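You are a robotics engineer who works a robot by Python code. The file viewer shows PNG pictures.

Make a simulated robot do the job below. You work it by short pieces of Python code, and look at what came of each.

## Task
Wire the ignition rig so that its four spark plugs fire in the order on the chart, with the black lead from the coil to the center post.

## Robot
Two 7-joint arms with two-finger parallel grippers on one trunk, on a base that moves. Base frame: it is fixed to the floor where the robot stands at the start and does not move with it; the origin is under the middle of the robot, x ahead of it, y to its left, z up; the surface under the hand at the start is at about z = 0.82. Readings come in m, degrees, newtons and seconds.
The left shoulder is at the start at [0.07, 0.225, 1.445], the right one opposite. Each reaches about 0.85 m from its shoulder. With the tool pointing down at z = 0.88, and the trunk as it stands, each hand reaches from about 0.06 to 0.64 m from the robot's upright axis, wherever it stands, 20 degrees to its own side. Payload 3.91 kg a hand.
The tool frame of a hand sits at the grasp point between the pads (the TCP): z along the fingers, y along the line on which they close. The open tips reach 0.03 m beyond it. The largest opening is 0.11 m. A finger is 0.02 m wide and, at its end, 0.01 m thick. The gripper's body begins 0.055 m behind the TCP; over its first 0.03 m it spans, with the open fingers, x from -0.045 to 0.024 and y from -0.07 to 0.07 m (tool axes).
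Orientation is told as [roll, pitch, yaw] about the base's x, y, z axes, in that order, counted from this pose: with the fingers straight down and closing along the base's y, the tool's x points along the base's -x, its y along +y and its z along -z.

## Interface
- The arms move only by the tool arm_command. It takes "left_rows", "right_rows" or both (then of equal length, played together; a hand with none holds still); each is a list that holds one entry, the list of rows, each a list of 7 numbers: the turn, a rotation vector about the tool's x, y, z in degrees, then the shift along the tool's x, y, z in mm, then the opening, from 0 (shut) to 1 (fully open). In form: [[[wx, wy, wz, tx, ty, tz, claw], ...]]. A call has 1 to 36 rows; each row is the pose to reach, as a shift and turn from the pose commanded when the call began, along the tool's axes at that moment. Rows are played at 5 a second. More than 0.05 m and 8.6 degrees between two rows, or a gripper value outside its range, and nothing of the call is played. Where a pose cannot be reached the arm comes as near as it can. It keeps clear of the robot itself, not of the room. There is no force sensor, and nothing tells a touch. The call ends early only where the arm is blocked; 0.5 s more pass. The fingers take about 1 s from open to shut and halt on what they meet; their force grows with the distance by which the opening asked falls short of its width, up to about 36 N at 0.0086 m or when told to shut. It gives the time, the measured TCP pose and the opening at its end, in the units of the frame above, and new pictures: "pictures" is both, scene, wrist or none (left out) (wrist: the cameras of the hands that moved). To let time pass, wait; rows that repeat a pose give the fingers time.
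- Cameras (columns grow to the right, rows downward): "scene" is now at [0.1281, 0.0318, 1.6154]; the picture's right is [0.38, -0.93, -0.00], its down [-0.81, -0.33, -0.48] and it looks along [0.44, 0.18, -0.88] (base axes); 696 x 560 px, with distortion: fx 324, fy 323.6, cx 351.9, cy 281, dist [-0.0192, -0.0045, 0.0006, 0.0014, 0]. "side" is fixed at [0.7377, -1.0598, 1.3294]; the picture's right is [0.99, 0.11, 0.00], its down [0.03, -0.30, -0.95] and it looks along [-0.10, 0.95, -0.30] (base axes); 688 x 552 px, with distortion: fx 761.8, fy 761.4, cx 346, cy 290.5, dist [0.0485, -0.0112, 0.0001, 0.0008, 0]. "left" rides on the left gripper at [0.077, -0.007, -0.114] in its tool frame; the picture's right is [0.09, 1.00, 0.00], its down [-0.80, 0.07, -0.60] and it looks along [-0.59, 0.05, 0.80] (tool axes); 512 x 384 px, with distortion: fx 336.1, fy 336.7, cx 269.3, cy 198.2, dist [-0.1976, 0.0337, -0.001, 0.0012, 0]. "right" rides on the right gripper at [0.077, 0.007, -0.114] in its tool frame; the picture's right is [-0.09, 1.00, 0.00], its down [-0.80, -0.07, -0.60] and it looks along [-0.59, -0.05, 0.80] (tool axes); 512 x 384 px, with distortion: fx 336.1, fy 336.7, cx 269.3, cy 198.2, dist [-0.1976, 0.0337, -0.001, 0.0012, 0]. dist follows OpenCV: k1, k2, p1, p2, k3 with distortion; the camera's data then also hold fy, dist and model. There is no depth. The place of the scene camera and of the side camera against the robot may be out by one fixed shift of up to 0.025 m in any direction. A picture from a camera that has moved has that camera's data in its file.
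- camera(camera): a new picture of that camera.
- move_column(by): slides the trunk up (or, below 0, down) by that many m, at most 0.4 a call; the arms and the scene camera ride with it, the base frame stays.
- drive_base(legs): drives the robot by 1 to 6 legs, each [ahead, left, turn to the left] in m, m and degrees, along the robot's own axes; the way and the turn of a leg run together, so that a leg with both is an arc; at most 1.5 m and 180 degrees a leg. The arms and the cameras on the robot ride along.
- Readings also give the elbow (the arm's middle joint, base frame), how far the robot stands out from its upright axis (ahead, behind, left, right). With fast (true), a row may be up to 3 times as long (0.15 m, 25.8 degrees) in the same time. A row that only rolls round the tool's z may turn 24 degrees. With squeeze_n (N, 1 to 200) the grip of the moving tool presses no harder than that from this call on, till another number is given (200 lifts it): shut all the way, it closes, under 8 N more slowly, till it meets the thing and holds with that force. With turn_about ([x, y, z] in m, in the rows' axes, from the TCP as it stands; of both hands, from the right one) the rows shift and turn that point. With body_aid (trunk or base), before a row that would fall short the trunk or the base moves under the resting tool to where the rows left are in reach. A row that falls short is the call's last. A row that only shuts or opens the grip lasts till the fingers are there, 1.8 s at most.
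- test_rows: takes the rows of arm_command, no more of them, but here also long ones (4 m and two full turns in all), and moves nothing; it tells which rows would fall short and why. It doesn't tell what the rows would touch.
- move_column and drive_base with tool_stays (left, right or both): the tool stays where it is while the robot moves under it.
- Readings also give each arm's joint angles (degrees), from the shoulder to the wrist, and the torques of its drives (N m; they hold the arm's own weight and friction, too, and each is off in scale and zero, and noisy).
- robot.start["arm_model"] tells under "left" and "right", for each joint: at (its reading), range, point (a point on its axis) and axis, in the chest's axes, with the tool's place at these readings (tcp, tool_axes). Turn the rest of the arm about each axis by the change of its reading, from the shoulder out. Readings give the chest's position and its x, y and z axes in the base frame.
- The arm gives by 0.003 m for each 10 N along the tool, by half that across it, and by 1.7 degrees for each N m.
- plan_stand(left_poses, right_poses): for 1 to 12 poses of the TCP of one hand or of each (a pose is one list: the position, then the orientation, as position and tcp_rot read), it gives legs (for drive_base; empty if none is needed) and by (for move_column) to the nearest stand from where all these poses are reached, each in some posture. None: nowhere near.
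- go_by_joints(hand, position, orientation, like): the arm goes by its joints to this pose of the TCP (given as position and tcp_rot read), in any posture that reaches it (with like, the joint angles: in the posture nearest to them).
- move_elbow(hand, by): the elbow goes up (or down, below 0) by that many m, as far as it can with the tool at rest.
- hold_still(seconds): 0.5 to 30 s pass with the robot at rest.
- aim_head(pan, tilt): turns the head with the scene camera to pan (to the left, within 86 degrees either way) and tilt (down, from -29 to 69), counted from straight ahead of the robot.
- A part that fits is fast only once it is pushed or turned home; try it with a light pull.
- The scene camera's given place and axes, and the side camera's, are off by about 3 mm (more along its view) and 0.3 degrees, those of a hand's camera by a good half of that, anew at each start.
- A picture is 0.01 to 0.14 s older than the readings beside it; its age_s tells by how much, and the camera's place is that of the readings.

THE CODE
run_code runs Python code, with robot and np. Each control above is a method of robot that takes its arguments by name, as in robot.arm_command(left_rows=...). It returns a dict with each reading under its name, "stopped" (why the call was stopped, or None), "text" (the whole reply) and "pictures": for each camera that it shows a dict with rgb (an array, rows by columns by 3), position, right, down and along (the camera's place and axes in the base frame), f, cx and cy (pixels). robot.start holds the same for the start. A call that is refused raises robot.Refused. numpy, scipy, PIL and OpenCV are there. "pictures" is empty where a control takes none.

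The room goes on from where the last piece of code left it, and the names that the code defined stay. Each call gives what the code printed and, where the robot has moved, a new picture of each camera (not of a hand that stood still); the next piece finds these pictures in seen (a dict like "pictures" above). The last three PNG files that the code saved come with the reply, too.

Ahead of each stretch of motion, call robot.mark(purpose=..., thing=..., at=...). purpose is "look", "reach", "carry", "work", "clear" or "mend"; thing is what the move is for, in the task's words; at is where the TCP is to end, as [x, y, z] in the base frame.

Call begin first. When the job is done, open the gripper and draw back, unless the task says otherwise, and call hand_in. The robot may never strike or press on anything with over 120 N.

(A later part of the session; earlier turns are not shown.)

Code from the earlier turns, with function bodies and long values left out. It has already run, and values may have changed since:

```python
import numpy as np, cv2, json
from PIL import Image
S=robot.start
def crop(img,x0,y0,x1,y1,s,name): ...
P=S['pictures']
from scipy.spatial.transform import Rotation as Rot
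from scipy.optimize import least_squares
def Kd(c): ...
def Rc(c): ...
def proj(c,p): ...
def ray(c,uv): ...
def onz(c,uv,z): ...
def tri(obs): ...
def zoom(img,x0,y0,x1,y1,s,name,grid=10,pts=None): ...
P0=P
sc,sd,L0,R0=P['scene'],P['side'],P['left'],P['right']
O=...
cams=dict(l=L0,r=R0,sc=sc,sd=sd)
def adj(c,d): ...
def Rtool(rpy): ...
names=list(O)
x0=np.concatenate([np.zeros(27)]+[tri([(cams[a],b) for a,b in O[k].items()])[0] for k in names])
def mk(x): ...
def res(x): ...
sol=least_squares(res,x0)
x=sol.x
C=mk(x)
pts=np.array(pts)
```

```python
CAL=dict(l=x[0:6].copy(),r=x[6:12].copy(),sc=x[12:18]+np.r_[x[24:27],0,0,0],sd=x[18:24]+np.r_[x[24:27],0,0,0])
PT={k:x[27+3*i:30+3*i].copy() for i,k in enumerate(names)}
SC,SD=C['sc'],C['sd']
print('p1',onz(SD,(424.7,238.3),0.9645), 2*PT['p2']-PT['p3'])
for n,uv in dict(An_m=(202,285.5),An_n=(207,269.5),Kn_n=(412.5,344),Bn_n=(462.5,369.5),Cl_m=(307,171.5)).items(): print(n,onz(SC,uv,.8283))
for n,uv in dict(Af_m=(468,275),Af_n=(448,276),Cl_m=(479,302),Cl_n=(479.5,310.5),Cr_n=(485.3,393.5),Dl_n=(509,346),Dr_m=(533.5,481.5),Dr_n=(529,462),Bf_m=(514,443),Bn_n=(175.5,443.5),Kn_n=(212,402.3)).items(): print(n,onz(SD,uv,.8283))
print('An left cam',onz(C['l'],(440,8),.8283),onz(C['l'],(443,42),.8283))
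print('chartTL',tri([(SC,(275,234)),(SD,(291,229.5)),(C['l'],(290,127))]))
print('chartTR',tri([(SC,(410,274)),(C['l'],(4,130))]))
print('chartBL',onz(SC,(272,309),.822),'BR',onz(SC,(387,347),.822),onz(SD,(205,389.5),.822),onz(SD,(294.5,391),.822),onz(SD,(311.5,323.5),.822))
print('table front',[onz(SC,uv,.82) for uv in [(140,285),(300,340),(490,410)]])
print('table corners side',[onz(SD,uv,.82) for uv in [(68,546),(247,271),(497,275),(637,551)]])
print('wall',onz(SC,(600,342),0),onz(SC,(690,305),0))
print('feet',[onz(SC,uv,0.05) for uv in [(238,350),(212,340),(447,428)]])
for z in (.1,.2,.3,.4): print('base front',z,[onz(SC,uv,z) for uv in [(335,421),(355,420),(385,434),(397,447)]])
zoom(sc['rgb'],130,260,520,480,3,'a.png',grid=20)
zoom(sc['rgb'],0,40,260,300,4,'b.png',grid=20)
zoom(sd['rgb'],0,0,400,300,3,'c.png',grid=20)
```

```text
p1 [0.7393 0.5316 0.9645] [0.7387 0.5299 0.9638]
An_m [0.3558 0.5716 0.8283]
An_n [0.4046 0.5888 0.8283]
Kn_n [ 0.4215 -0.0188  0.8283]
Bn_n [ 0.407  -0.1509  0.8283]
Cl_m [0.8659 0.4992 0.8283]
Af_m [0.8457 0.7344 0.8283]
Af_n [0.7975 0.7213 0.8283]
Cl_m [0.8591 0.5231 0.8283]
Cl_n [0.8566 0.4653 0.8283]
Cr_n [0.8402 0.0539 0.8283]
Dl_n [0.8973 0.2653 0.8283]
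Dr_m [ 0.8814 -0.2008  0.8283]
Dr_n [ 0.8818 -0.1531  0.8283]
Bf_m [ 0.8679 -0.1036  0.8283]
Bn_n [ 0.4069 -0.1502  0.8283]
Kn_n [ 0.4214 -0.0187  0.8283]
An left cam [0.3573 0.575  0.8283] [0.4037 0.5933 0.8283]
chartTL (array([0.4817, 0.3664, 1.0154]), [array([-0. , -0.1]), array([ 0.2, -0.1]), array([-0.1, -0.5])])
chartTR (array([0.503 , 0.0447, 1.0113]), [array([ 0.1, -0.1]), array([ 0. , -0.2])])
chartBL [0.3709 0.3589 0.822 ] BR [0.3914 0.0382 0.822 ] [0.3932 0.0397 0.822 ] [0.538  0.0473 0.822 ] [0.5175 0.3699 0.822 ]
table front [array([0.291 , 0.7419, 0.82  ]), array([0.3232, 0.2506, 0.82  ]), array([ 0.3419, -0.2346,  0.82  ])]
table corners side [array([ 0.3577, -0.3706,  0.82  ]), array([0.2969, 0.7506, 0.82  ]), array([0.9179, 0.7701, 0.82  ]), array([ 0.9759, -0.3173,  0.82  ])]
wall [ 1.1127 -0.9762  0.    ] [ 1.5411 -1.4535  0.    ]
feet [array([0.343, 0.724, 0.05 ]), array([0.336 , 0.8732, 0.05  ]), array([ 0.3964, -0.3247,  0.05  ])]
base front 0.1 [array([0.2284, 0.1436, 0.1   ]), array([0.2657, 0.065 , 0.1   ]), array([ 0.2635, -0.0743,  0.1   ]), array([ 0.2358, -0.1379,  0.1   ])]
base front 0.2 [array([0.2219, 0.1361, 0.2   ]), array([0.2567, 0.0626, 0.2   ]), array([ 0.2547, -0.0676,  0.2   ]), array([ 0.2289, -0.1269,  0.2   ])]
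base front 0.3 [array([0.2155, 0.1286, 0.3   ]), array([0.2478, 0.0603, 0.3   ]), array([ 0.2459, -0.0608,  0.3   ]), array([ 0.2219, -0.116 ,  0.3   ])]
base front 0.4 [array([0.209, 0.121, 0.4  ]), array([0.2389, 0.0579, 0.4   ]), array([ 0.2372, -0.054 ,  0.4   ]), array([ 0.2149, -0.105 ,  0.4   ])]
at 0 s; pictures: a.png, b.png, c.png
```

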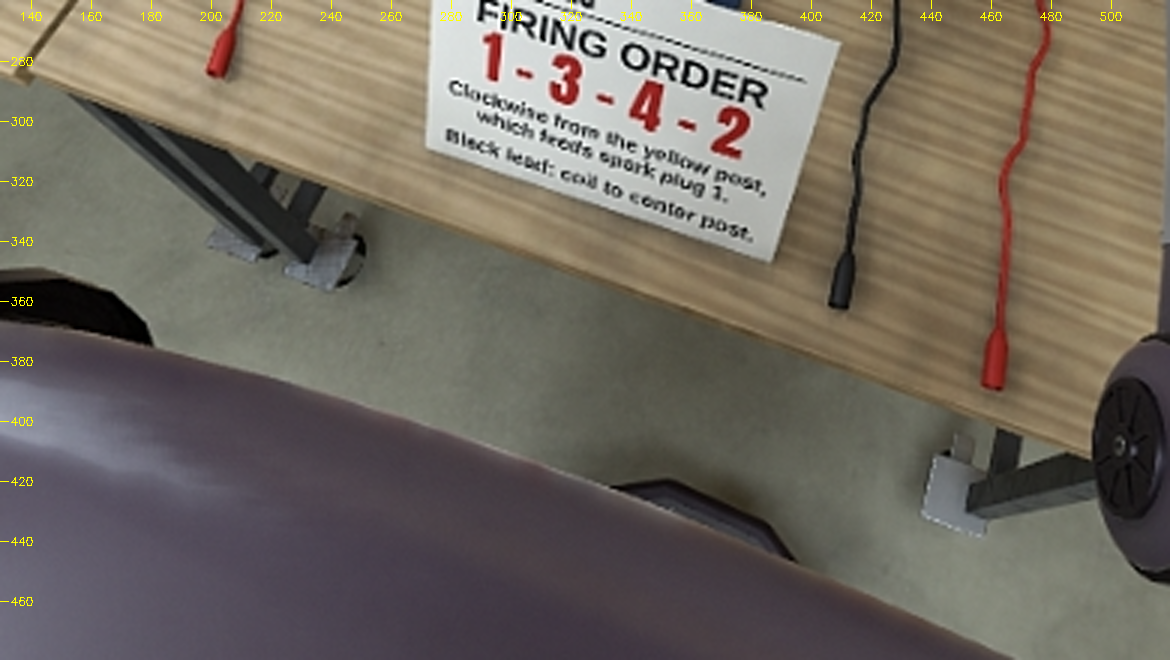

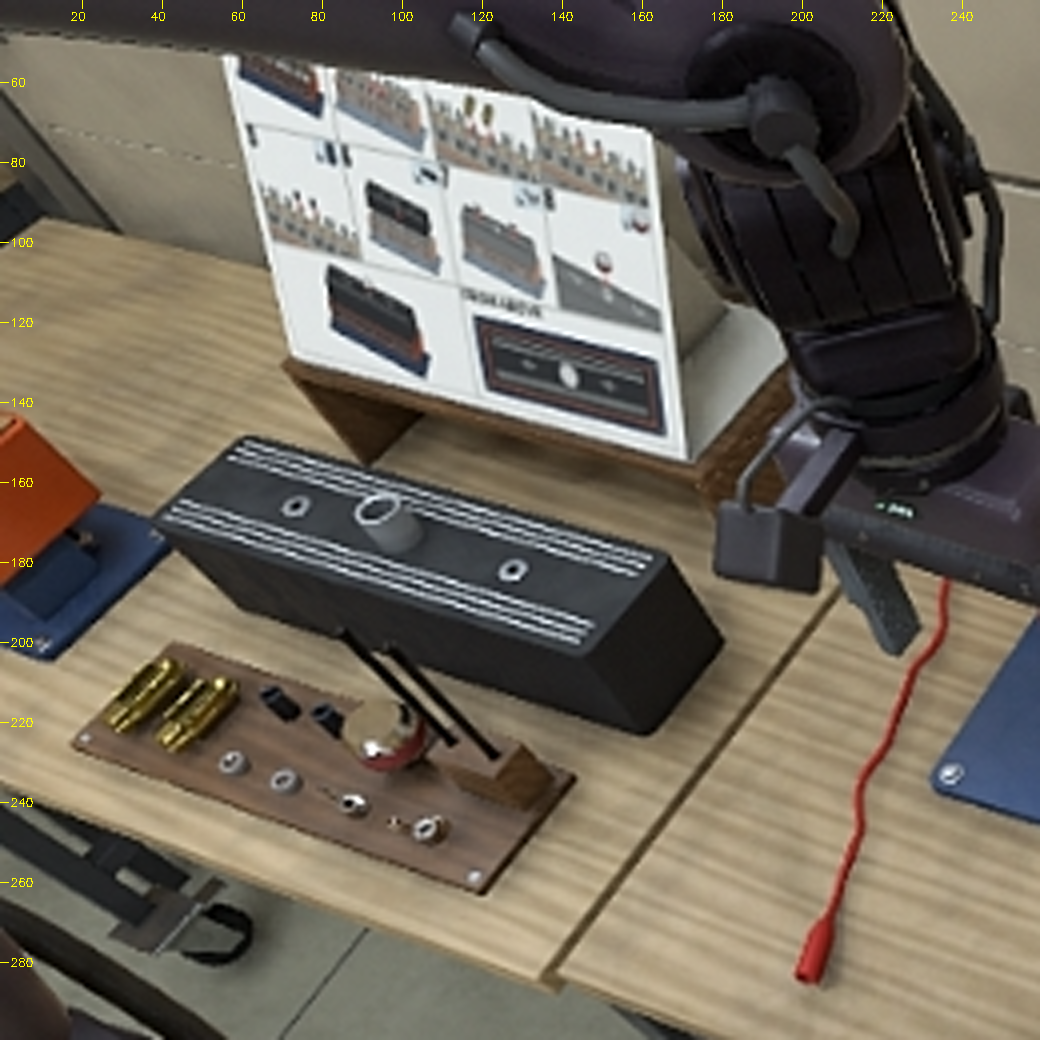

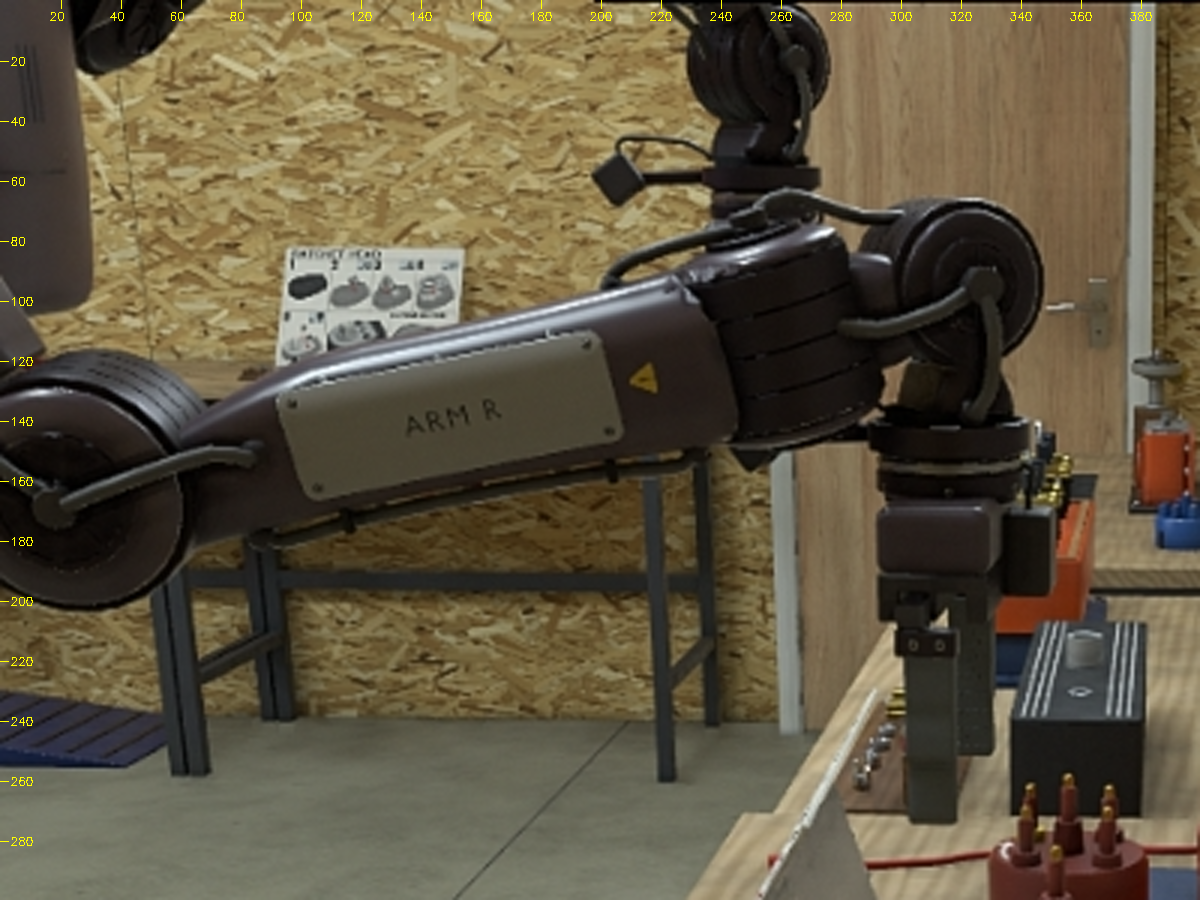

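```python
AM=S['arm_model']
def fk(h,q,full=False):
    m=AM[h]; R=np.eye(3); t=np.zeros(3); pts=[];axs=[]
    for i in range(7):
        a=np.array(m['axis'][i]);a=a/np.linalg.norm(a);p=np.array(m['point'][i])
        pts.append(R@p+t);axs.append(R@a)
        th=np.radians(q[i]-m['at'][i]);Kx=np.array([[0,-a[2],a[1]],[a[2],0,-a[0]],[-a[1],a[0],0]])
        Ri=np.eye(3)+np.sin(th)*Kx+(1-np.cos(th))*Kx@Kx
        t=R@(p-Ri@p)+t;R=R@Ri
    T=np.array(m['tool_axes']).T;u,s,vt=np.linalg.svd(T);T=u@vt
    return (R@np.array(m['tcp'])+t,R@T,np.array(pts),np.array(axs))
def chest(bx,by,hd,dz):
    R=Rot.from_euler('z',hd,degrees=True).as_matrix()
    return np.array([bx,by,1.445+dz])+R@np.array([.0072,.0016,0]),R
def ik(h,p,R,ch,q0,it=60,qpref=None,kn=0.0):
    cp,cR=ch; p=cR.T@(p-cp);R=cR.T@R
    q=np.array(q0,float);lo,hi=np.array(AM[h]['range']).T
    for k in range(it):
        pp,RR,pts,axs=fk(h,q)
        e=np.r_[p-pp,0.3*Rot.from_matrix(R@RR.T).as_rotvec()]
        if np.linalg.norm(e)<2e-4 and (kn==0 or k>15): break
        J=np.vstack([np.cross(axs,pp-pts).T,0.3*axs.T])
        free=np.ones(7,bool)
        for _ in range(3):
            Jf=J*free; Ji=Jf.T@np.linalg.inv(Jf@Jf.T+1e-4*np.eye(6)); dq=Ji@e
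            if kn and qpref is not None: dq+=(np.eye(7)-Ji@Jf)@(kn*np.radians(qpref-q)*free)
            bad=((q<=lo+2.01)&(dq<0)|(q>=hi-2.01)&(dq>0))&free
            if not bad.any(): break
            free&=~bad
        dq=np.degrees(dq);m=np.abs(dq).max()
        if m>20:dq*=20/m
        q=np.clip(q+dq,lo+2,hi-2)
    return q,np.linalg.norm(e)
def unit(v): v=np.array(v,float);return v/np.linalg.norm(v)
def hv(d): return np.array([np.cos(np.radians(d)),np.sin(np.radians(d)),0])
UP=np.array([0,0,1.])
def R_pick(mdeg,al):
    m=hv(mdeg);a=np.radians(al);z=-UP*np.cos(a)+m*np.sin(a);xx=m*np.cos(a)+UP*np.sin(a)
    return np.c_[xx,np.cross(z,xx),z]
def R_ins(hd,al):
    h=hv(hd);a=np.radians(al);z=-UP*np.sin(a)+h*np.cos(a);xx=-UP*np.cos(a)-h*np.sin(a)
    return np.c_[xx,np.cross(z,xx),z]
def rpy(R): return Rot.from_matrix(R@np.diag([-1,1,-1.])).as_euler('xyz',degrees=True)
print('wall strip',tri([(SC,(287.5,75.5)),(SD,(537,182))]),tri([(SC,(305.5,80)),(SD,(544.5,184))]))
# gripper rail extent from the wrist picture (tool frame)
def camtool(c,p,R): 
    c2=dict(c);c2['position']=R.T@(c['position']-p);M=Rc(c)@R;c2['right'],c2['down'],c2['along']=M;return c2
rt=camtool(R0,np.array(S['right_position']),Rtool(S['right_tcp_rot']))
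print(rt['position'])
for uv in [(52,242),(27,297),(490,217)]: print(uv,onz(rt,uv,-.055))
for uv in [(154,142),(163,175),(141,142),(386,122),(383,157),(402,122)]: print('tip',uv,onz(rt,uv,.03))
r=robot.test_rows(right_rows=[[[0,0,0,-50,0,50,1],[0,0,0,-300,0,150,1]]]);print(r)
R=R_pick(-90,45);print(robot.plan_stand(right_poses=[list(np.array([.881,-.177,.8283])-R[:,2]*.025)+list(rpy(R))]))
```

```text
wall strip (array([0.9715, 0.5846, 1.0786]), [array([-0. ,  0.1]), array([ 0. , -0.1])]) (array([0.9763, 0.5267, 1.08  ]), [array([ 0.1, -1.6]), array([-1.2,  1.7])])
[ 0.0767  0.0081 -0.1128]
(52, 242) [ 0.0249 -0.0543 -0.055 ]
(27, 297) [ 0.0006 -0.0798 -0.055 ]
(490, 217) [ 0.0236  0.0582 -0.055 ]
tip (154, 142) [ 0.0102 -0.0536  0.03  ]
tip (163, 175) [-0.0087 -0.0541  0.03  ]
tip (141, 142) [ 0.011  -0.0602  0.03  ]
tip (386, 122) [0.0108 0.057  0.03  ]
tip (383, 157) [-0.008   0.0573  0.03  ]
tip (402, 122) [0.0104 0.0649 0.03  ]
{'stopped': None, 'text': 'right hand would fall short: row 2 (row 2: the arm is stretched; short by 0.237 m and 0.0 degrees; no clear posture reaches the last pose from here; it does with the base 0.3 m ahead and 0.0 to the left and the trunk moved by -0.15; with body_aid the robot looks for a place from which the rows are in reach)', 'right hand would fall short': 'row 2 (row 2: the arm is stretched; short by 0.237 m and 0.0 degrees; no clear posture reaches the last pose from here; it does with the base 0.3 m ahead and 0.0 to the left and the trunk moved by -0.15; with body_aid the robot looks for a place from which the rows are in reach)', 'pictures': {}}
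{'stopped': None, 'text': 'legs: [[0.3, 0.15, 0.0], [0.0, 0.0, 15.0]]\nby: -0.2', 'legs': [[0.3, 0.15, 0.0], [0.0, 0.0, 15.0]], 'by': -0.2, 'pictures': {}}
at 0 s; pictures: scene, side
```

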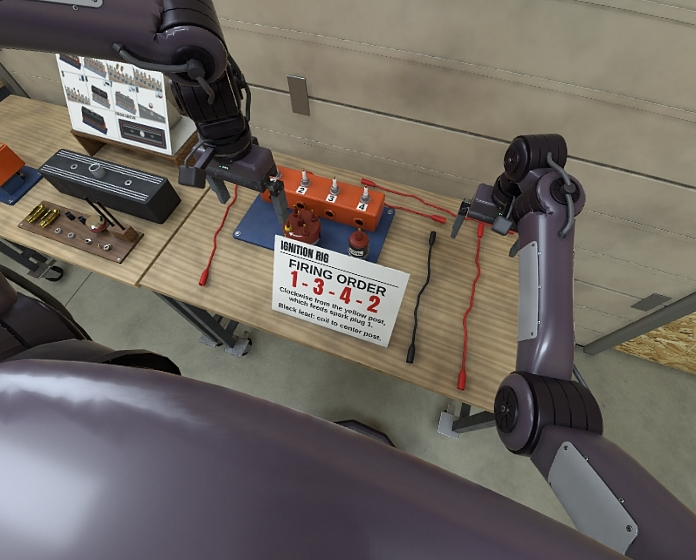

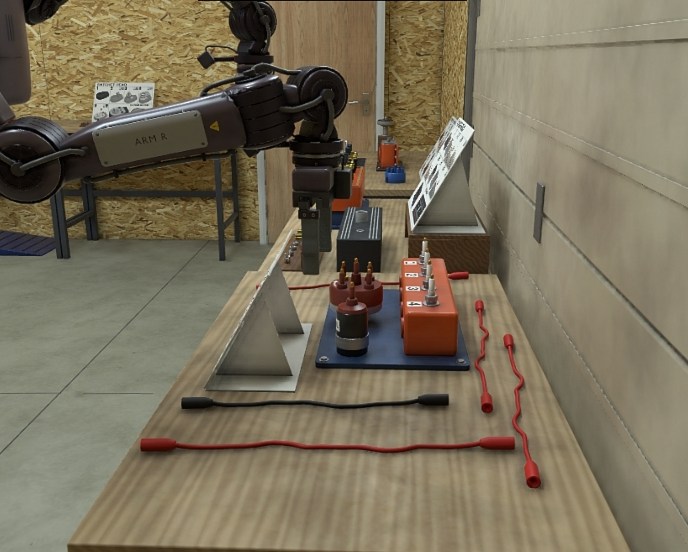

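```python
from scipy.spatial import cKDTree
PT['p1']=np.array([.739,.531,.9643])
def quad(a,b,c,d,st=.008):
    a,b,c,d=map(np.array,(a,b,c,d));n=int(np.linalg.norm(b-a)/st)+2;m=int(np.linalg.norm(d-a)/st)+2
    u,v=np.meshgrid(np.linspace(0,1,n),np.linspace(0,1,m));u=u.ravel()[:,None];v=v.ravel()[:,None]
    return (1-u)*(1-v)*a+u*(1-v)*b+u*v*c+(1-u)*v*d
def cyl(c,r,z0,z1,st=.005):
    return np.array([[c[0]+rr*np.cos(t),c[1]+rr*np.sin(t),z] for z in np.linspace(z0,z1,int((z1-z0)/st)+2) for rr in ([r] if z<z1 else np.linspace(0,r,int(r/st)+2)) for t in np.linspace(0,6.28,int(6.28*rr/st)+5)])
def box(c4,z0,z1):
    o=[quad(*[list(c)+[z1] for c in c4])]
    for i in range(4):
        a,b=list(c4[i]),list(c4[(i+1)%4]);o.append(quad(a+[z0],b+[z0],b+[z1],a+[z1]))
    return np.vstack(o)
print('block',tri([(SC,(374,214.5)),(SD,(405,312.5))]),tri([(SC,(384.5,194)),(SD,(457,312.5))]),onz(SD,(401.5,258.5),.92),onz(SD,(443.5,258.5),.92))
print('cover',onz(SC,(162,223),.82),onz(SC,(181,200),.82),tri([(SC,(146,203)),(SD,(337,239))]))
OB={}
OB['chart']=np.vstack([quad((.371,.359,.822),(.392,.039,.822),(.503,.045,1.013),(.482,.366,1.015)),
   quad((.40,.06,.822),(.53,.066,.822),(.485,.064,.97),(.48,.064,.97)),quad((.38,.34,.822),(.51,.346,.822),(.465,.344,.97),(.46,.344,.97))])
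OB['block']=box([(.712,.197),(.80,.202),(.78,.58),(.692,.575)],.83,.922)
OB['cap']=cyl(PT['C'],.05,.86,.906);OB['coilb']=cyl(PT['coil'],.028,.83,.915)
for k in ['Y','FL','FR','NR','C','coil','p1','p2','p3','p4']: OB[k]=cyl(PT[k],.0045,PT[k][2]-.03,PT[k][2]+.004,.003)
OB['wall']=quad((.96,.8,.82),(1.025,-.4,.82),(1.025,-.4,1.6),(.96,.8,1.6),.015)
OB['cover']=box([(.56,.86),(.67,.865),(.65,1.25),(.54,1.25)],.82,.92)
OB['poster']=box([(.72,.85),(.9,.86),(.88,1.25),(.70,1.25)],.82,1.17)
TREES={k:cKDTree(v) for k,v in OB.items()}
def handpts(op):
    g=op*.055;o=[]
    def bx(x0,x1,y0,y1,z0,z1,st=.006):
        X,Y,Z=np.meshgrid(*[np.linspace(a,b,int(abs(b-a)/st)+2) for a,b in((x0,x1),(y0,y1),(z0,z1))]);P_=np.c_[X.ravel(),Y.ravel(),Z.ravel()]
        e=((P_==[x0,y0,z0])|(P_==[x1,y1,z1])).any(1);return P_[e]
    for s in(-1,1):
        o+=[bx(-.01,.01,s*g,s*(g+.010),.005,.03,.004),bx(-.011,.011,s*g,s*(g+.017),-.035,.005,.005),bx(-.014,.014,s*g,s*(g+.02),-.055,-.035)]
    o+=[bx(-.026,.026,-.06,.06,-.105,-.055,.01),bx(-.047,-.026,-.03,.03,-.105,-.06,.01),bx(-.036,.036,-.036,.036,-.15,-.105,.012),bx(.03,.08,-.012,.012,-.137,-.125,.01)]
    cb=bx(-.013,.013,-.02,.02,-.025,0,.008);o.append(np.array([.077,0,-.114])+cb@np.array([[.8,0,.6],[0,1,0],[-.6,0,.8]]))
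    return np.vstack(o)
HP={}
def clear(h,q,ch,op=.3,skip=(),pose=None,nmin=3):
    cp,cR=ch;out={}
    op=round(op,2)
    if op not in HP:HP[op]=handpts(op)
    if q is not None:
        pp,RR,pts,axs=fk(h,q);W=pts@cR.T+cp;pp=cR@pp+cp;RR=cR@RR
        sp=[(W[1]+(W[3]-W[1])*t,.055) for t in np.linspace(0,1,8)]+[(W[3],.07)]+[(W[3]+(W[4]-W[3])*t,.048) for t in np.linspace(0,1,10)]+[(W[4],.056),(W[5],.055)]
        c=np.array([s[0] for s in sp]);rad=np.array([s[1] for s in sp])
    if pose is not None: pp,RR=pose
    H=HP[op]@RR.T+pp
    for k,t in TREES.items():
        if k in skip: continue
        out['h:'+k]=t.query(H,distance_upper_bound=.15)[0].min()
        if q is not None: out['a:'+k]=(t.query(c)[0]-rad).min()
    if 'table' not in skip: out['h:table']=H[:,2].min()-.82
    if q is not None: out['a:table']=(c[:,2]-rad).min()-.82
    return [(k,round(float(v),3)) for k,v in sorted(out.items(),key=lambda kv:kv[1])[:nmin]]
def elbow(h,q,ch): return ch[1]@fk(h,q)[2][3]+ch[0]
def family(h,p,R,ch,n=25,seed=0):
    rng=np.random.default_rng(seed);lo,hi=np.array(AM[h]['range']).T;sols=[]
    for i in range(n):
        q0=np.array([rng.uniform(-20,90),rng.uniform(-10,100),rng.uniform(-90,90),rng.uniform(30,110),rng.uniform(-50,50),rng.uniform(-100,100),rng.uniform(-160,160)])
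        q,e=ik(h,p,R,ch,q0,40)
        if e<1e-3 and all(np.abs(q-s).max()>15 for s in sols): sols.append(q)
    return sorted(sols,key=lambda q:elbow(h,q,ch)[2])
def show(name,h,p,R,ch,skip=(),op=.3):
    f=family(h,p,R,ch);print(name,h,p,len(f))
    for q in f[:: max(1,len(f)//4)]: print('   ',np.round(q),np.round(elbow(h,q,ch),2),clear(h,q,ch,op,skip))
def gpick(al): # grasp point in tool frame for a boot lying on the table
    a=np.radians(al);up=np.array([np.sin(a),0,-np.cos(a)]);m=np.array([np.cos(a),0,np.sin(a)])
    return np.array([-.01,0,.03])+up*.0072
def pose_pick(mouth,mdeg,al,s=.024):
    R=R_pick(mdeg,al);return np.array([mouth[0],mouth[1],.8283])-hv(mdeg)*s-R@gpick(al),R
def pose_ins(k,hd,al,dz=-.027,s=.024):
    R=R_ins(hd,al);return PT[k]+UP*(dz+s)-R@gpick(al),R
for dz in(0,-.1):
    ch=chest(.17,.08,0,dz);print('==== dz',dz)
    show('Bn','right',*pose_pick(PT['Bn_m'],188,45),ch,('table',))
    show('Bf','right',*pose_pick((.868,-.1036),2,45),ch,('table',))
    show('FR','left',*pose_ins('FR',-95,50),ch,('FR',))
    show('p4','right',*pose_ins('p4',85,45),ch,('p4',))
```

```text
block (array([0.7095, 0.1998, 0.9096]), [array([-0. ,  0.4]), array([ 0.4, -0.4])]) (array([0.797 , 0.1997, 0.9105]), [array([ 0.1, -0.6]), array([-0.8,  0.7])]) [0.691  0.5277 0.92  ] [0.7806 0.5355 0.92  ]
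cover [0.4953 0.8266 0.82  ] [0.5974 0.83   0.82  ] (array([0.5119, 0.8628, 0.8804]), [array([-0. , -0.1]), array([-0.1,  0.1])])
==== dz 0
Bn right [ 0.3981 -0.1516  0.8494] 5
    [ -10.    2.   -3.   76.   -5. -111.    1.] [ 0.21 -0.16  1.15] [('a:table', 0.109), ('h:chart', 0.125), ('a:chart', 0.127)]
    [ -10.    5.   -9.   76.   10. -111.  -10.] [ 0.21 -0.17  1.15] [('a:table', 0.109), ('a:chart', 0.122), ('h:chart', 0.125)]
    [  -8.    8.  -17.   74.   29. -113.  -24.] [ 0.22 -0.18  1.15] [('a:chart', 0.106), ('a:table', 0.109), ('h:chart', 0.125)]
    [  48.   25. -107.   59.  -81.    6.  119.] [ 0.45 -0.25  1.25] [('a:table', 0.109), ('h:chart', 0.125), ('a:chart', 0.127)]
    [  66.  -21.  145.   72.   44.   36. -152.] [ 0.49 -0.05  1.32] [('a:table', 0.109), ('h:chart', 0.125), ('a:chart', 0.127)]
Bf right [ 0.8299 -0.1049  0.8494] 9
    [  29.    0.  -14.   29.    2.  -13. -169.] [ 0.4  -0.14  1.19] [('a:table', 0.109), ('a:chart', 0.142), ('a:coilb', 0.252)]
    [  30.    5.  -31.   30.    2.  -14. -151.] [ 0.41 -0.16  1.2 ] [('a:table', 0.109), ('a:chart', 0.15), ('a:coilb', 0.252)]
    [  35.   10.  -56.   30.    2.  -15. -126.] [ 0.42 -0.18  1.21] [('a:table', 0.109), ('a:chart', 0.163), ('a:coilb', 0.252)]
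    [ 46.  13. -95.  30.   0. -15. -87.] [ 0.45 -0.19  1.24] [('a:table', 0.109), ('a:chart', 0.172), ('a:coilb', 0.252)]
    [ 57. -13. 142.  29.  -2. -13.  39.] [ 0.48 -0.09  1.27] [('a:table', 0.109), ('a:chart', 0.151), ('a:coilb', 0.252)]
FR left [0.6354 0.374  0.9544] 8
    [  24.   -5.   38.   65.   40. -111. -165.] [0.38 0.29 1.18] [('h:C', 0.001), ('h:FL', 0.018), ('h:cap', 0.019)]
    [  29.  -12.   62.   68.  -24. -110. -118.] [0.39 0.26 1.19] [('h:C', 0.001), ('h:FL', 0.018), ('h:cap', 0.019)]
    [ 45.  48. -66.  55. -69.  24.  -9.] [0.4  0.52 1.3 ] [('h:C', 0.001), ('h:FL', 0.018), ('h:cap', 0.019)]
    [  76.   51. -129.   68.  -22.   45.   28.] [0.43 0.53 1.38] [('h:C', 0.001), ('h:FL', 0.018), ('h:cap', 0.019)]
p4 right [0.7516 0.2245 0.9748] 3
    [ 44. -20.  12.  19. -34. -49. -52.] [ 0.45 -0.05  1.26] [('h:block', 0.025), ('h:p3', 0.08), ('h:coil', 0.083)]
    [ 62. -12. -99.  20. -34.  29.  43.] [ 0.5  -0.07  1.31] [('h:block', 0.025), ('h:p3', 0.08), ('h:coil', 0.083)]
    [  66.   -8. -122.   30.  -13.   33.   70.] [ 0.51 -0.08  1.32] [('h:block', 0.025), ('h:p3', 0.08), ('h:coil', 0.083)]
==== dz -0.1
Bn right [ 0.3981 -0.1516  0.8494] 1
    [  64.   36. -114.   88.  -82.   12.  134.] [ 0.47 -0.31  1.23] [('a:table', 0.109), ('a:chart', 0.122), ('h:chart', 0.125)]
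Bf right [ 0.8299 -0.1049  0.8494] 8
    [  17.    5.  -13.   64.    1.  -36. -169.] [ 0.35 -0.16  1.06] [('a:table', 0.109), ('a:chart', 0.135), ('a:coilb', 0.252)]
    [ 19. -19.  20.  64.   7. -34. 148.] [ 0.35 -0.06  1.08] [('a:chart', 0.074), ('a:table', 0.109), ('a:coilb', 0.228)]
    [  32.   26.  -54.   64.   -6.  -34. -120.] [ 0.4  -0.26  1.12] [('a:table', 0.109), ('a:chart', 0.18), ('a:coilb', 0.252)]
    [ 52.  31. -90.  64.  -9. -31. -87.] [ 0.45 -0.29  1.18] [('a:table', 0.109), ('a:chart', 0.19), ('a:coilb', 0.252)]
FR left [0.6354 0.374  0.9544] 4
    [ 40.  56. -46.  72. -82.  16.  -1.] [0.37 0.54 1.22] [('h:C', 0.001), ('h:FL', 0.018), ('h:cap', 0.019)]
    [  78.   63. -107.   81.  -51.   38.   17.] [0.39 0.56 1.31] [('h:C', 0.001), ('h:FL', 0.018), ('h:cap', 0.019)]
    [  90.   61. -125.   83.  -39.   42.   24.] [0.4  0.56 1.33] [('h:C', 0.001), ('h:FL', 0.018), ('h:cap', 0.019)]
    [ 101.   57. -145.   85.  -23.   45.   35.] [0.41 0.55 1.36] [('h:C', 0.001), ('h:FL', 0.018), ('h:cap', 0.019)]
p4 right [0.7516 0.2245 0.9748] 7
    [ 39. -21.   5.  44. -56. -60. -23.] [ 0.43 -0.04  1.14] [('h:block', 0.025), ('h:p3', 0.08), ('a:chart', 0.082)]
    [ 44. -13. -12.  40. -63. -44.  -6.] [ 0.46 -0.07  1.15] [('h:block', 0.025), ('h:p3', 0.08), ('h:coil', 0.083)]
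    [ 49.  -8. -29.  39. -64. -29.   6.] [ 0.48 -0.09  1.17] [('h:block', 0.025), ('h:p3', 0.08), ('h:coil', 0.083)]
    [ 58.  -1. -58.  42. -58.  -5.  25.] [ 0.5  -0.12  1.2 ] [('h:block', 0.025), ('h:p3', 0.08), ('h:coil', 0.083)]
    [ 63.   1. -73.  46. -52.   6.  37.] [ 0.51 -0.13  1.22] [('h:block', 0.025), ('h:p3', 0.08), ('h:coil', 0.083)]
    [ 73.   4. -97.  52. -36.  19.  56.] [ 0.53 -0.15  1.25] [('h:block', 0.025), ('h:p3', 0.08), ('h:coil', 0.083)]
    [  82.    2. -118.   56.  -18.   25.   76.] [ 0.54 -0.14  1.29] [('h:block', 0.025), ('h:p3', 0.08), ('h:coil', 0.083)]
at 0 s; pictures: none, as the robot has not moved
```

```python
ST=dict(S); CMD={}
def meas(h,s=None):
    s=s or ST; return np.array(s[h+'_position'],float),Rtool(s[h+'_tcp_rot'])
def upd(r,sync=False):
    for k,v in r.items():
        if k not in('pictures',): ST[k]=v
    if sync:
        for h in('left','right'): CMD[h]=meas(h)
    if r.get('stopped'): print('STOPPED',r['stopped'])
    return r
def curchest(): return np.array(ST['chest position']),np.array(ST['chest axes']).T
def rep(hs=('left','right')):
    print('t',ST['time'],'base',ST['robot x, y, heading'],'chest',ST['chest position'])
    for h in hs: print(h,ST[h+'_position'],ST[h+'_tcp_rot'],'open',ST[h+'_opening'],'q',ST[h+'_joint angles'],'elbow',ST[h+'_elbow'],'cmd-meas mm',np.round((CMD[h][0]-meas(h)[0])*1000,1))
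robot.mark(purpose='reach',thing='red lead',at=[0.767,0.078,1.10])
r=upd(robot.drive_base(legs=[[0.17,0.15,0]]),True);print(r['text']);rep()
```

```text
time: 2.4
left_position: [0.5982, 0.4932, 1.2009]
left_tcp_rot: [-0.2, 0.2, 0.0]
left_opening: 0.1098
left_joint angles: [-34.0, 125.2, 22.6, 115.1, -62.6, 18.9, 137.0]
left_joint torques: [12.05, 7.53, 6.45, -1.79, 0.11, 0.06, 0.05]
left_elbow: [0.359, 0.6166, 1.582]
right_position: [0.7675, 0.0813, 1.0989]
right_tcp_rot: [-0.2, 0.0, 0.0]
right_opening: 0.11
right_joint angles: [35.0, -11.0, -8.0, 69.2, -16.0, -105.9, 28.3]
right_joint torques: [15.8, -4.04, 1.56, 8.47, 0.05, -0.2, 0.03]
right_elbow: [0.4243, -0.0128, 1.2185]
trunk travel left (down, up): [-0.94, 0.0]
robot x, y, heading: [0.1701, 0.1511, 0.2]
stands out: [0.649, 0.265, 0.551, 0.286]
chest position: [0.1782, 0.156, 1.4457]
chest axes: [[1.0, -0.0002, -0.0052], [0.0002, 1.0, -0.0025], [0.0052, 0.0025, 1.0]]
head pan, tilt: [22.3, 61.3]
t 2.4 base [0.1701, 0.1511, 0.2] chest [0.1782, 0.156, 1.4457]
left [0.5982, 0.4932, 1.2009] [-0.2, 0.2, 0.0] open 0.1098 q [-34.0, 125.2, 22.6, 115.1, -62.6, 18.9, 137.0] elbow [0.359, 0.6166, 1.582] cmd-meas mm [0. 0. 0.]
right [0.7675, 0.0813, 1.0989] [-0.2, 0.0, 0.0] open 0.11 q [35.0, -11.0, -8.0, 69.2, -16.0, -105.9, 28.3] elbow [0.4243, -0.0128, 1.2185] cmd-meas mm [0. 0. 0.]
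at 2 s; pictures: scene, right, left, side
```

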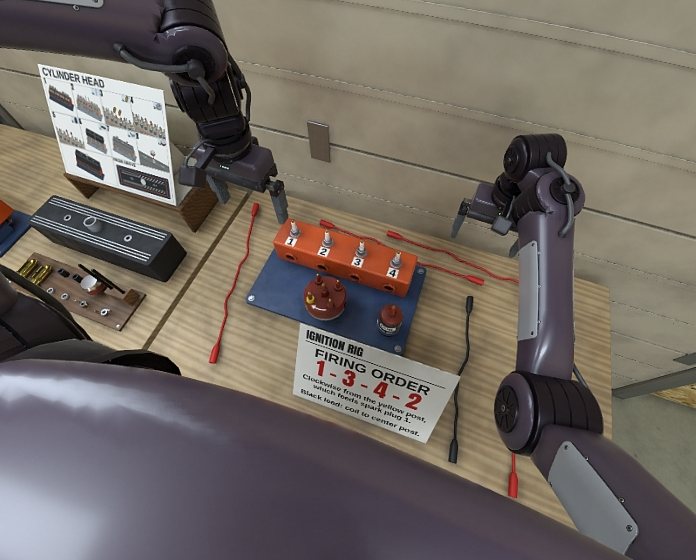

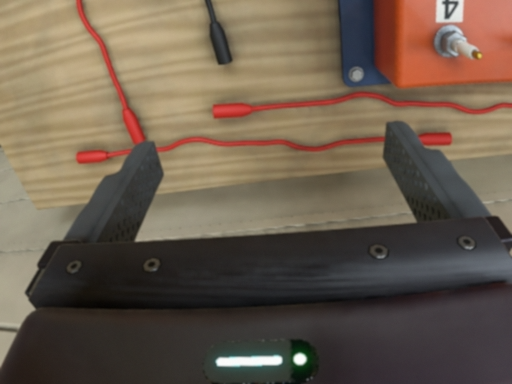

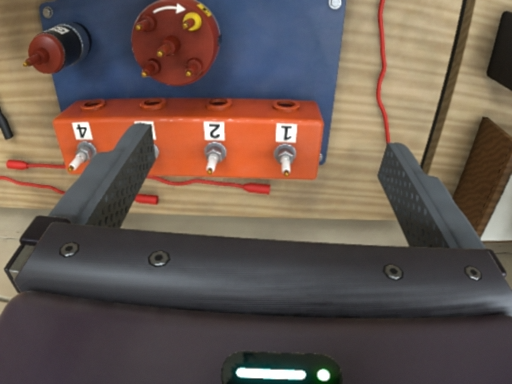

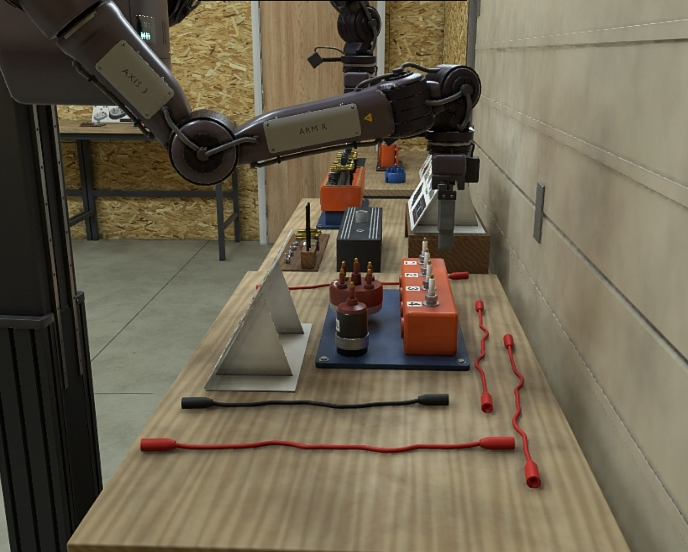

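```python
P1=dict(seen); S1=dict(ST)
print({k:(v['position'],v['along']) for k,v in P1.items()})
zoom(P1['left']['rgb'],0,0,300,215,5,'a.png',grid=10)
zoom(P1['right']['rgb'],70,0,512,180,3,'b.png',grid=20)
zoom(P1['scene']['rgb'],240,195,430,365,7,'c.png')
```

```text
{'scene': (array([0.3004, 0.1848, 1.6152]), array([ 0.4399,  0.18  , -0.8798])), 'right': (array([0.6938, 0.0887, 1.2146]), array([ 0.5891, -0.0542, -0.8062])), 'left': (array([0.5216, 0.4867, 1.3167]), array([ 0.5899,  0.0475, -0.806 ])), 'side': (array([ 0.7377, -1.0598,  1.3294]), array([-0.1018,  0.9492, -0.2977]))}
at 2 s; pictures: a.png, b.png, c.png
```

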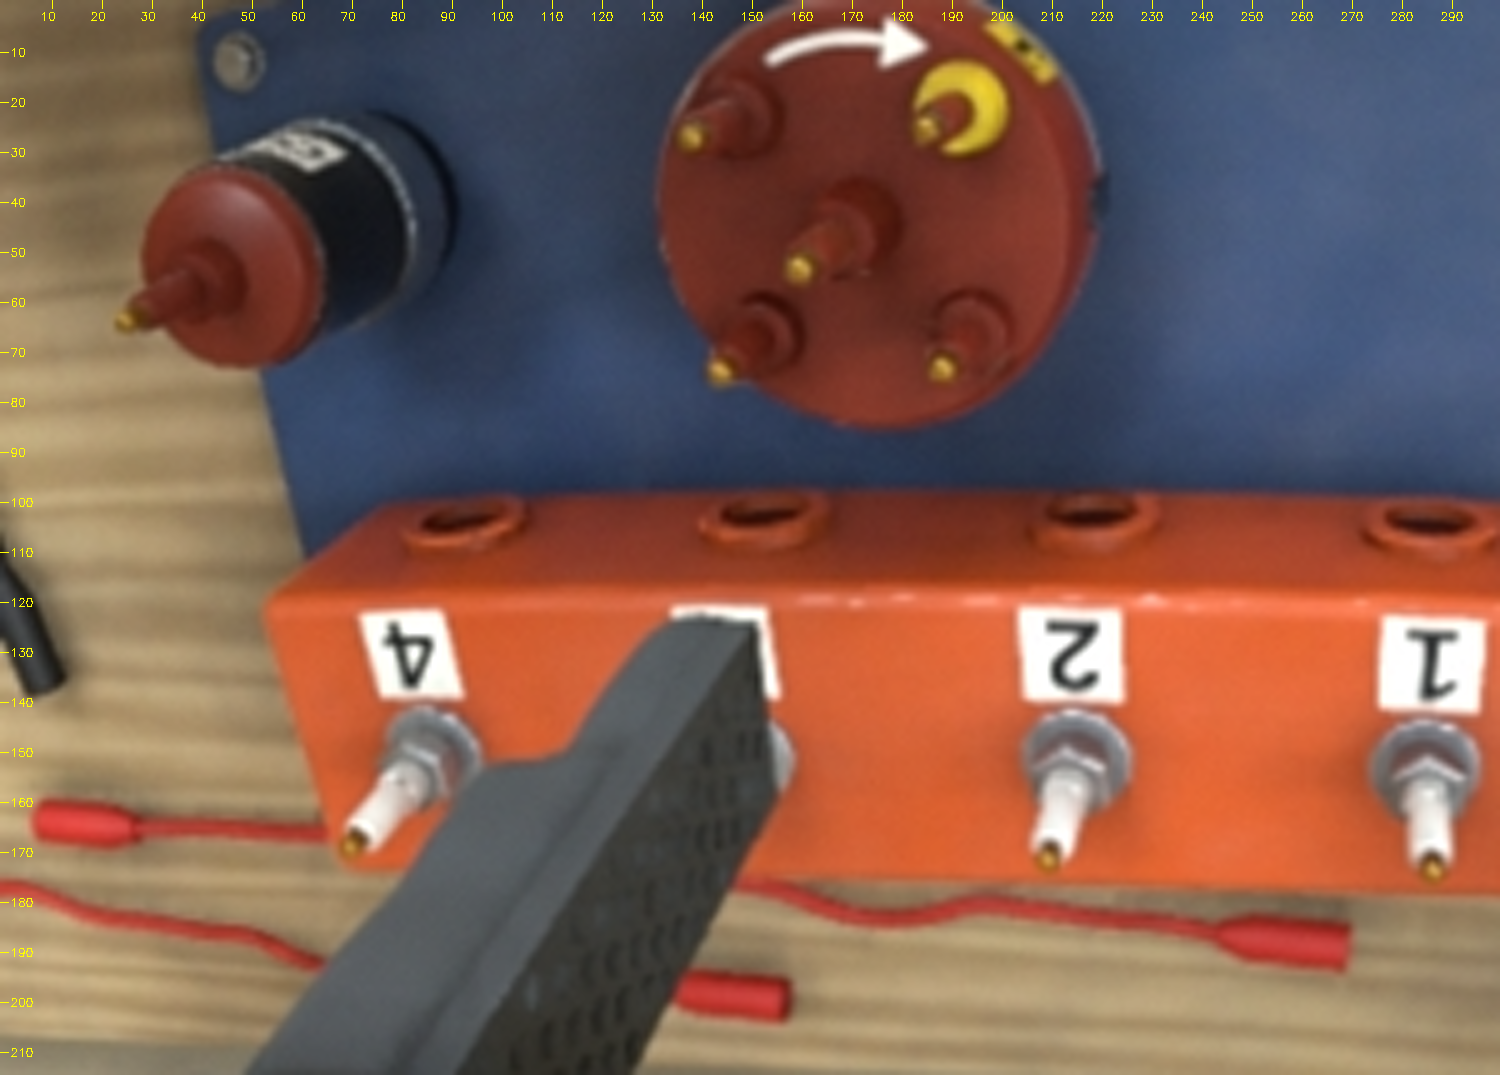

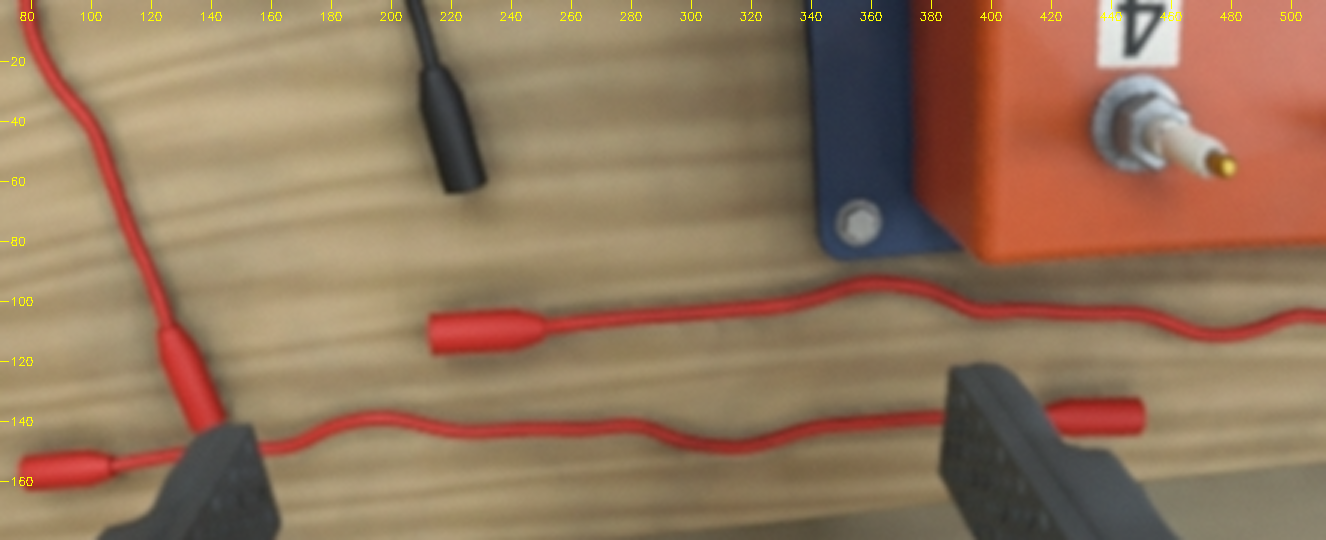

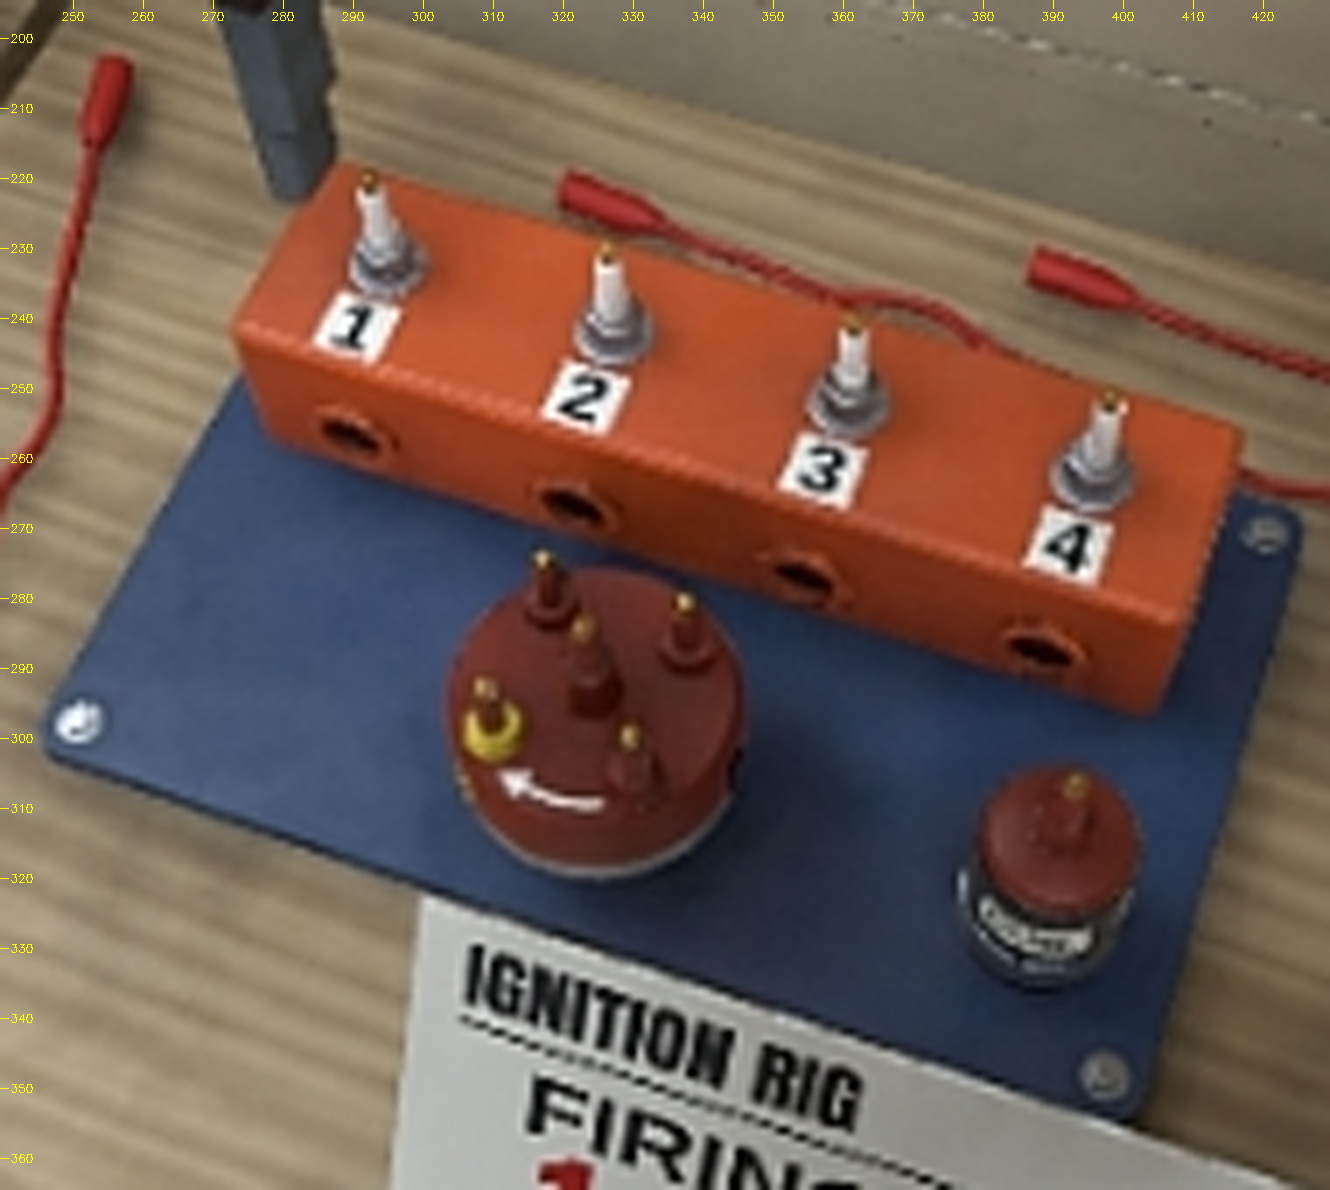

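```python
PIC={'l0':('left',P0['left']),'r0':('right',P0['right']),'s0':('scene',P0['scene']),'d0':('side',P0['side']),
     'l1':('left',P1['left']),'r1':('right',P1['right']),'s1':('scene',P1['scene'])}
OBS={k:{} for k in PIC}
mp=dict(l='l0',r='r0',sc='s0',sd='d0')
for k,o in O.items():
    for a,b in o.items(): OBS[mp[a]][k]=b
OBS['d0'].update(p1=(424.7,238.3),Af_m=(468,275),Af_n=(448,276),Dr_m=(533.5,481.5),Bf_m=(514,443))
OBS['l1']=dict(coil=(24.8,63.7),NR=(137.9,26.8),Y=(185.2,24.9),C=(159.4,53.3),FR=(143.8,73.7),FL=(188.0,73.1),p4=(70.2,168.8),p2=(209.4,170.9),p1=(286.2,173.0),sNR=(47.3,11.8),Cl_m=(269.3,188.8),Cl_n=(243,186.3),Dl_m=(157.3,199.4),Cr_m=(6.5,163.8),Cr_n=(27.5,165))
OBS['r1']=dict(p4=(478.0,54.7),sFR=(356,73.7),Kf_m=(224.8,62),Kf_n=(213.5,21.5),Cr_m=(212.7,111.2),Cr_n=(251.5,108.3),Dl_m=(451,138.2),Dr_m=(76.5,157.3),Dr_n=(107.5,155),Bf_n=(125.5,108))
OBS['r0']['Cr_n']=(367,210.5)
OBS['s1']=dict(p1=(292.3,220.4),p2=(326.2,230.6),p3=(361.4,240.8),p4=(398.2,251.9),FL=(317.1,274.7),FR=(337.4,280.9),C=(322.9,284.4),Y=(308.7,292.8),NR=(329.6,299.9),coil=(393.1,306.7),sNL=(250.8,297.7),sNR=(397.4,348.4),sFR=(420.3,270.5),Cl_m=(319.9,221.6),Cl_n=(334.5,226.5),Dl_m=(387,232.6),Dl_n=(402,237.3),Af_m=(256,203),Af_n=(253,216))
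TIPS=['Y','FL','FR','NR','C','coil','p1','p2','p3','p4']
def fproj(c,pos,R,p):
    q=(p-pos)@R.T;n=q[:,:2]/q[:,2:];r2=(n**2).sum(1);k1,k2,p1,p2,k3=c['dist'];f=1+k1*r2+k2*r2**2
    xd=n[:,0]*f+2*p1*n[:,0]*n[:,1]+p2*(r2+2*n[:,0]**2);yd=n[:,1]*f+p1*(r2+2*n[:,1]**2)+2*p2*n[:,0]*n[:,1]
    return np.c_[c['f']*xd+c['cx'],c['fy']*yd+c['cy']]
CN=['left','right','scene','side']
def corr(cn,c,m,shift,d=np.zeros(6)):
    R=Rc(c);pos=c['position']+R.T@m[:3]+d[:3]+(shift if cn in('scene','side') else 0)
    return pos,Rot.from_rotvec(m[3:]).as_matrix()@R@Rot.from_rotvec(d[3:]).as_matrix().T
def BA(verbose=True):
    global MOUNT,SHIFT,DP
    pn=sorted({k for o in OBS.values() for k in o});pics=list(PIC)
    for k in pn:
        if k not in PT:
            j=[j for j in pics if k in OBS[j]][0];PT[k]=onz(PIC[j][1],OBS[j][k],.8283)
    n0=27+6*len(pics)
    x0=np.r_[np.zeros(n0),np.concatenate([PT[k] for k in pn])]
    idx={j:[pn.index(k) for k in OBS[j]] for j in pics};uv={j:np.array(list(OBS[j].values())) for j in pics}
    sg={j:np.array([.35 if k in TIPS else .7 for k in OBS[j]])[:,None] for j in pics}
    def res(x,det=False):
        X=x[n0:].reshape(-1,3);r=[];D={}
        for i,j in enumerate(pics):
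            cn,c=PIC[j];ci=CN.index(cn);d=x[27+6*i:33+6*i]
            e=fproj(c,*corr(cn,c,x[6*ci:6*ci+6],x[24:27],d),X[idx[j]])-uv[j];D[j]=e
            s=(1e-5,1e-5) if cn=='side' else (.001,.0012)
            r+=[(e/sg[j]).ravel(),d[:3]/s[0],d[3:]/s[1]]
        for j,(a,b) in enumerate([(.0012,.002),(.0012,.002),(.0025,.004),(.0025,.004)]): r+=[x[6*j:6*j+3]/a,x[6*j+3:6*j+6]/b]
        r+=[x[24:27]/.015,[(X[i,2]-.8283)/.0007 for i,k in enumerate(pn) if k[-2:] in('_m','_n')]]
        g=lambda k:X[pn.index(k)]
        r+=[(g('p1')-2*g('p2')+g('p3'))/2e-4,(g('p2')-2*g('p3')+g('p4'))/2e-4,(g('Y')+g('FR')-g('FL')-g('NR'))/2e-4,(g('Y')+g('FR')-2*g('C'))[:2]/2e-4,[(g('p1')-g('p4'))[2]/2e-4,(g('Y')-g('FR'))[2]/2e-4,(g('FL')-g('NR'))[2]/2e-4]]
        return D if det else np.concatenate(r)
    s=least_squares(res,x0,x_scale=1e-3,loss='soft_l1',f_scale=2);x=s.x
    MOUNT={cn:x[6*i:6*i+6] for i,cn in enumerate(CN)};SHIFT=x[24:27];DP={j:x[27+6*i:33+6*i] for i,j in enumerate(pics)}
    for i,k in enumerate(pn):PT[k]=x[n0+3*i:n0+3*i+3].copy()
    if verbose:
        print('cost',s.cost,'shift',SHIFT);[print(k,v) for k,v in MOUNT.items()]
        for j,e in res(x,True).items():print(j,DP[j],'rms',np.sqrt((e**2).mean()).round(2),'max',list(OBS[j])[np.abs(e).max(1).argmax()],np.abs(e).max().round(1))
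def cal(cn,c,d=np.zeros(6)):
    pos,R=corr(cn,c,MOUNT[cn],SHIFT,d);c2=dict(c);c2['position']=pos;c2['right'],c2['down'],c2['along']=R;return c2
BA()
for k in sorted(PT):print(k,PT[k])
print(PT['p1']-PT['p2'],np.linalg.norm(PT['p1']-PT['p2']),np.linalg.norm(PT['Y']-PT['FR']),np.linalg.norm(PT['FL']-PT['NR']))
```

```text
cost 25.182205522729358 shift [ 0.0033 -0.0015  0.0085]
left [ 0.0006 -0.0005  0.001  -0.0007 -0.0005 -0.0015]
right [-0.0006  0.0003 -0.0004  0.0009  0.0003 -0.0001]
scene [ 0.0009 -0.0004 -0.0002  0.0008 -0.0014  0.0086]
side [-0.0004 -0.0001  0.0008 -0.0026 -0.     -0.0024]
l0 [-0.     -0.0005 -0.0007 -0.0002  0.0003 -0.0002] rms 0.12 max NR 0.2
r0 [ 0.0003 -0.0004  0.0011 -0.0001 -0.0004 -0.0003] rms 0.32 max Bf_n 0.5
s0 [-0.0003 -0.0003 -0.0002 -0.0004  0.0003  0.0001] rms 0.31 max Kf_n 0.9
d0 [-0.  0. -0.  0.  0. -0.] rms 0.23 max sNR 0.8
l1 [ 0.0001  0.0011 -0.0001  0.0007 -0.     -0.0001] rms 0.27 max Cr_m 1.0
r1 [-0.0003 -0.     -0.0006  0.      0.0001  0.0002] rms 0.22 max Dl_m 0.5
s1 [ 0.0004  0.0002  0.0002  0.0001 -0.0003  0.0004] rms 0.22 max Cl_n 0.7
Af_m [0.8453 0.7383 0.8282]
Af_n [0.7965 0.7202 0.8283]
Bf_m [ 0.8685 -0.1021  0.8283]
Bf_n [ 0.8215 -0.1051  0.8278]
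Bn_m [ 0.361  -0.1584  0.8284]
C [0.6052 0.378  0.9555]
Cl_m [0.8574 0.5161 0.8283]
Cl_n [0.8566 0.469  0.8282]
Cr_m [0.839  0.0052 0.8287]
Cr_n [0.8405 0.0529 0.8282]
Dl_m [0.8983 0.3121 0.8285]
Dl_n [0.8999 0.2631 0.8283]
Dr_m [ 0.8816 -0.2017  0.8288]
Dr_n [ 0.8838 -0.1528  0.8283]
FL [0.6302 0.4056 0.9412]
FR [0.633  0.3532 0.9412]
Kf_m [0.7818 0.0284 0.8283]
Kf_n [0.7353 0.0225 0.828 ]
Kn_m [ 0.3758 -0.0257  0.8284]
NR [0.5802 0.3504 0.9411]
Y [0.5774 0.4028 0.9412]
coil [0.6142 0.2072 0.9569]
p1 [0.7382 0.5268 0.9648]
p2 [0.7431 0.4326 0.9648]
p3 [0.7481 0.3384 0.9648]
p4 [0.7531 0.2442 0.9648]
sFR [0.806  0.177  0.8322]
sNL [0.549  0.5781 0.8261]
sNR [0.5696 0.1649 0.8303]
[-0.0049  0.0942  0.    ] 0.09436340813752965 0.07442993910994063 0.07452667192639291
at 2 s; pictures: none, as the robot has not moved
```

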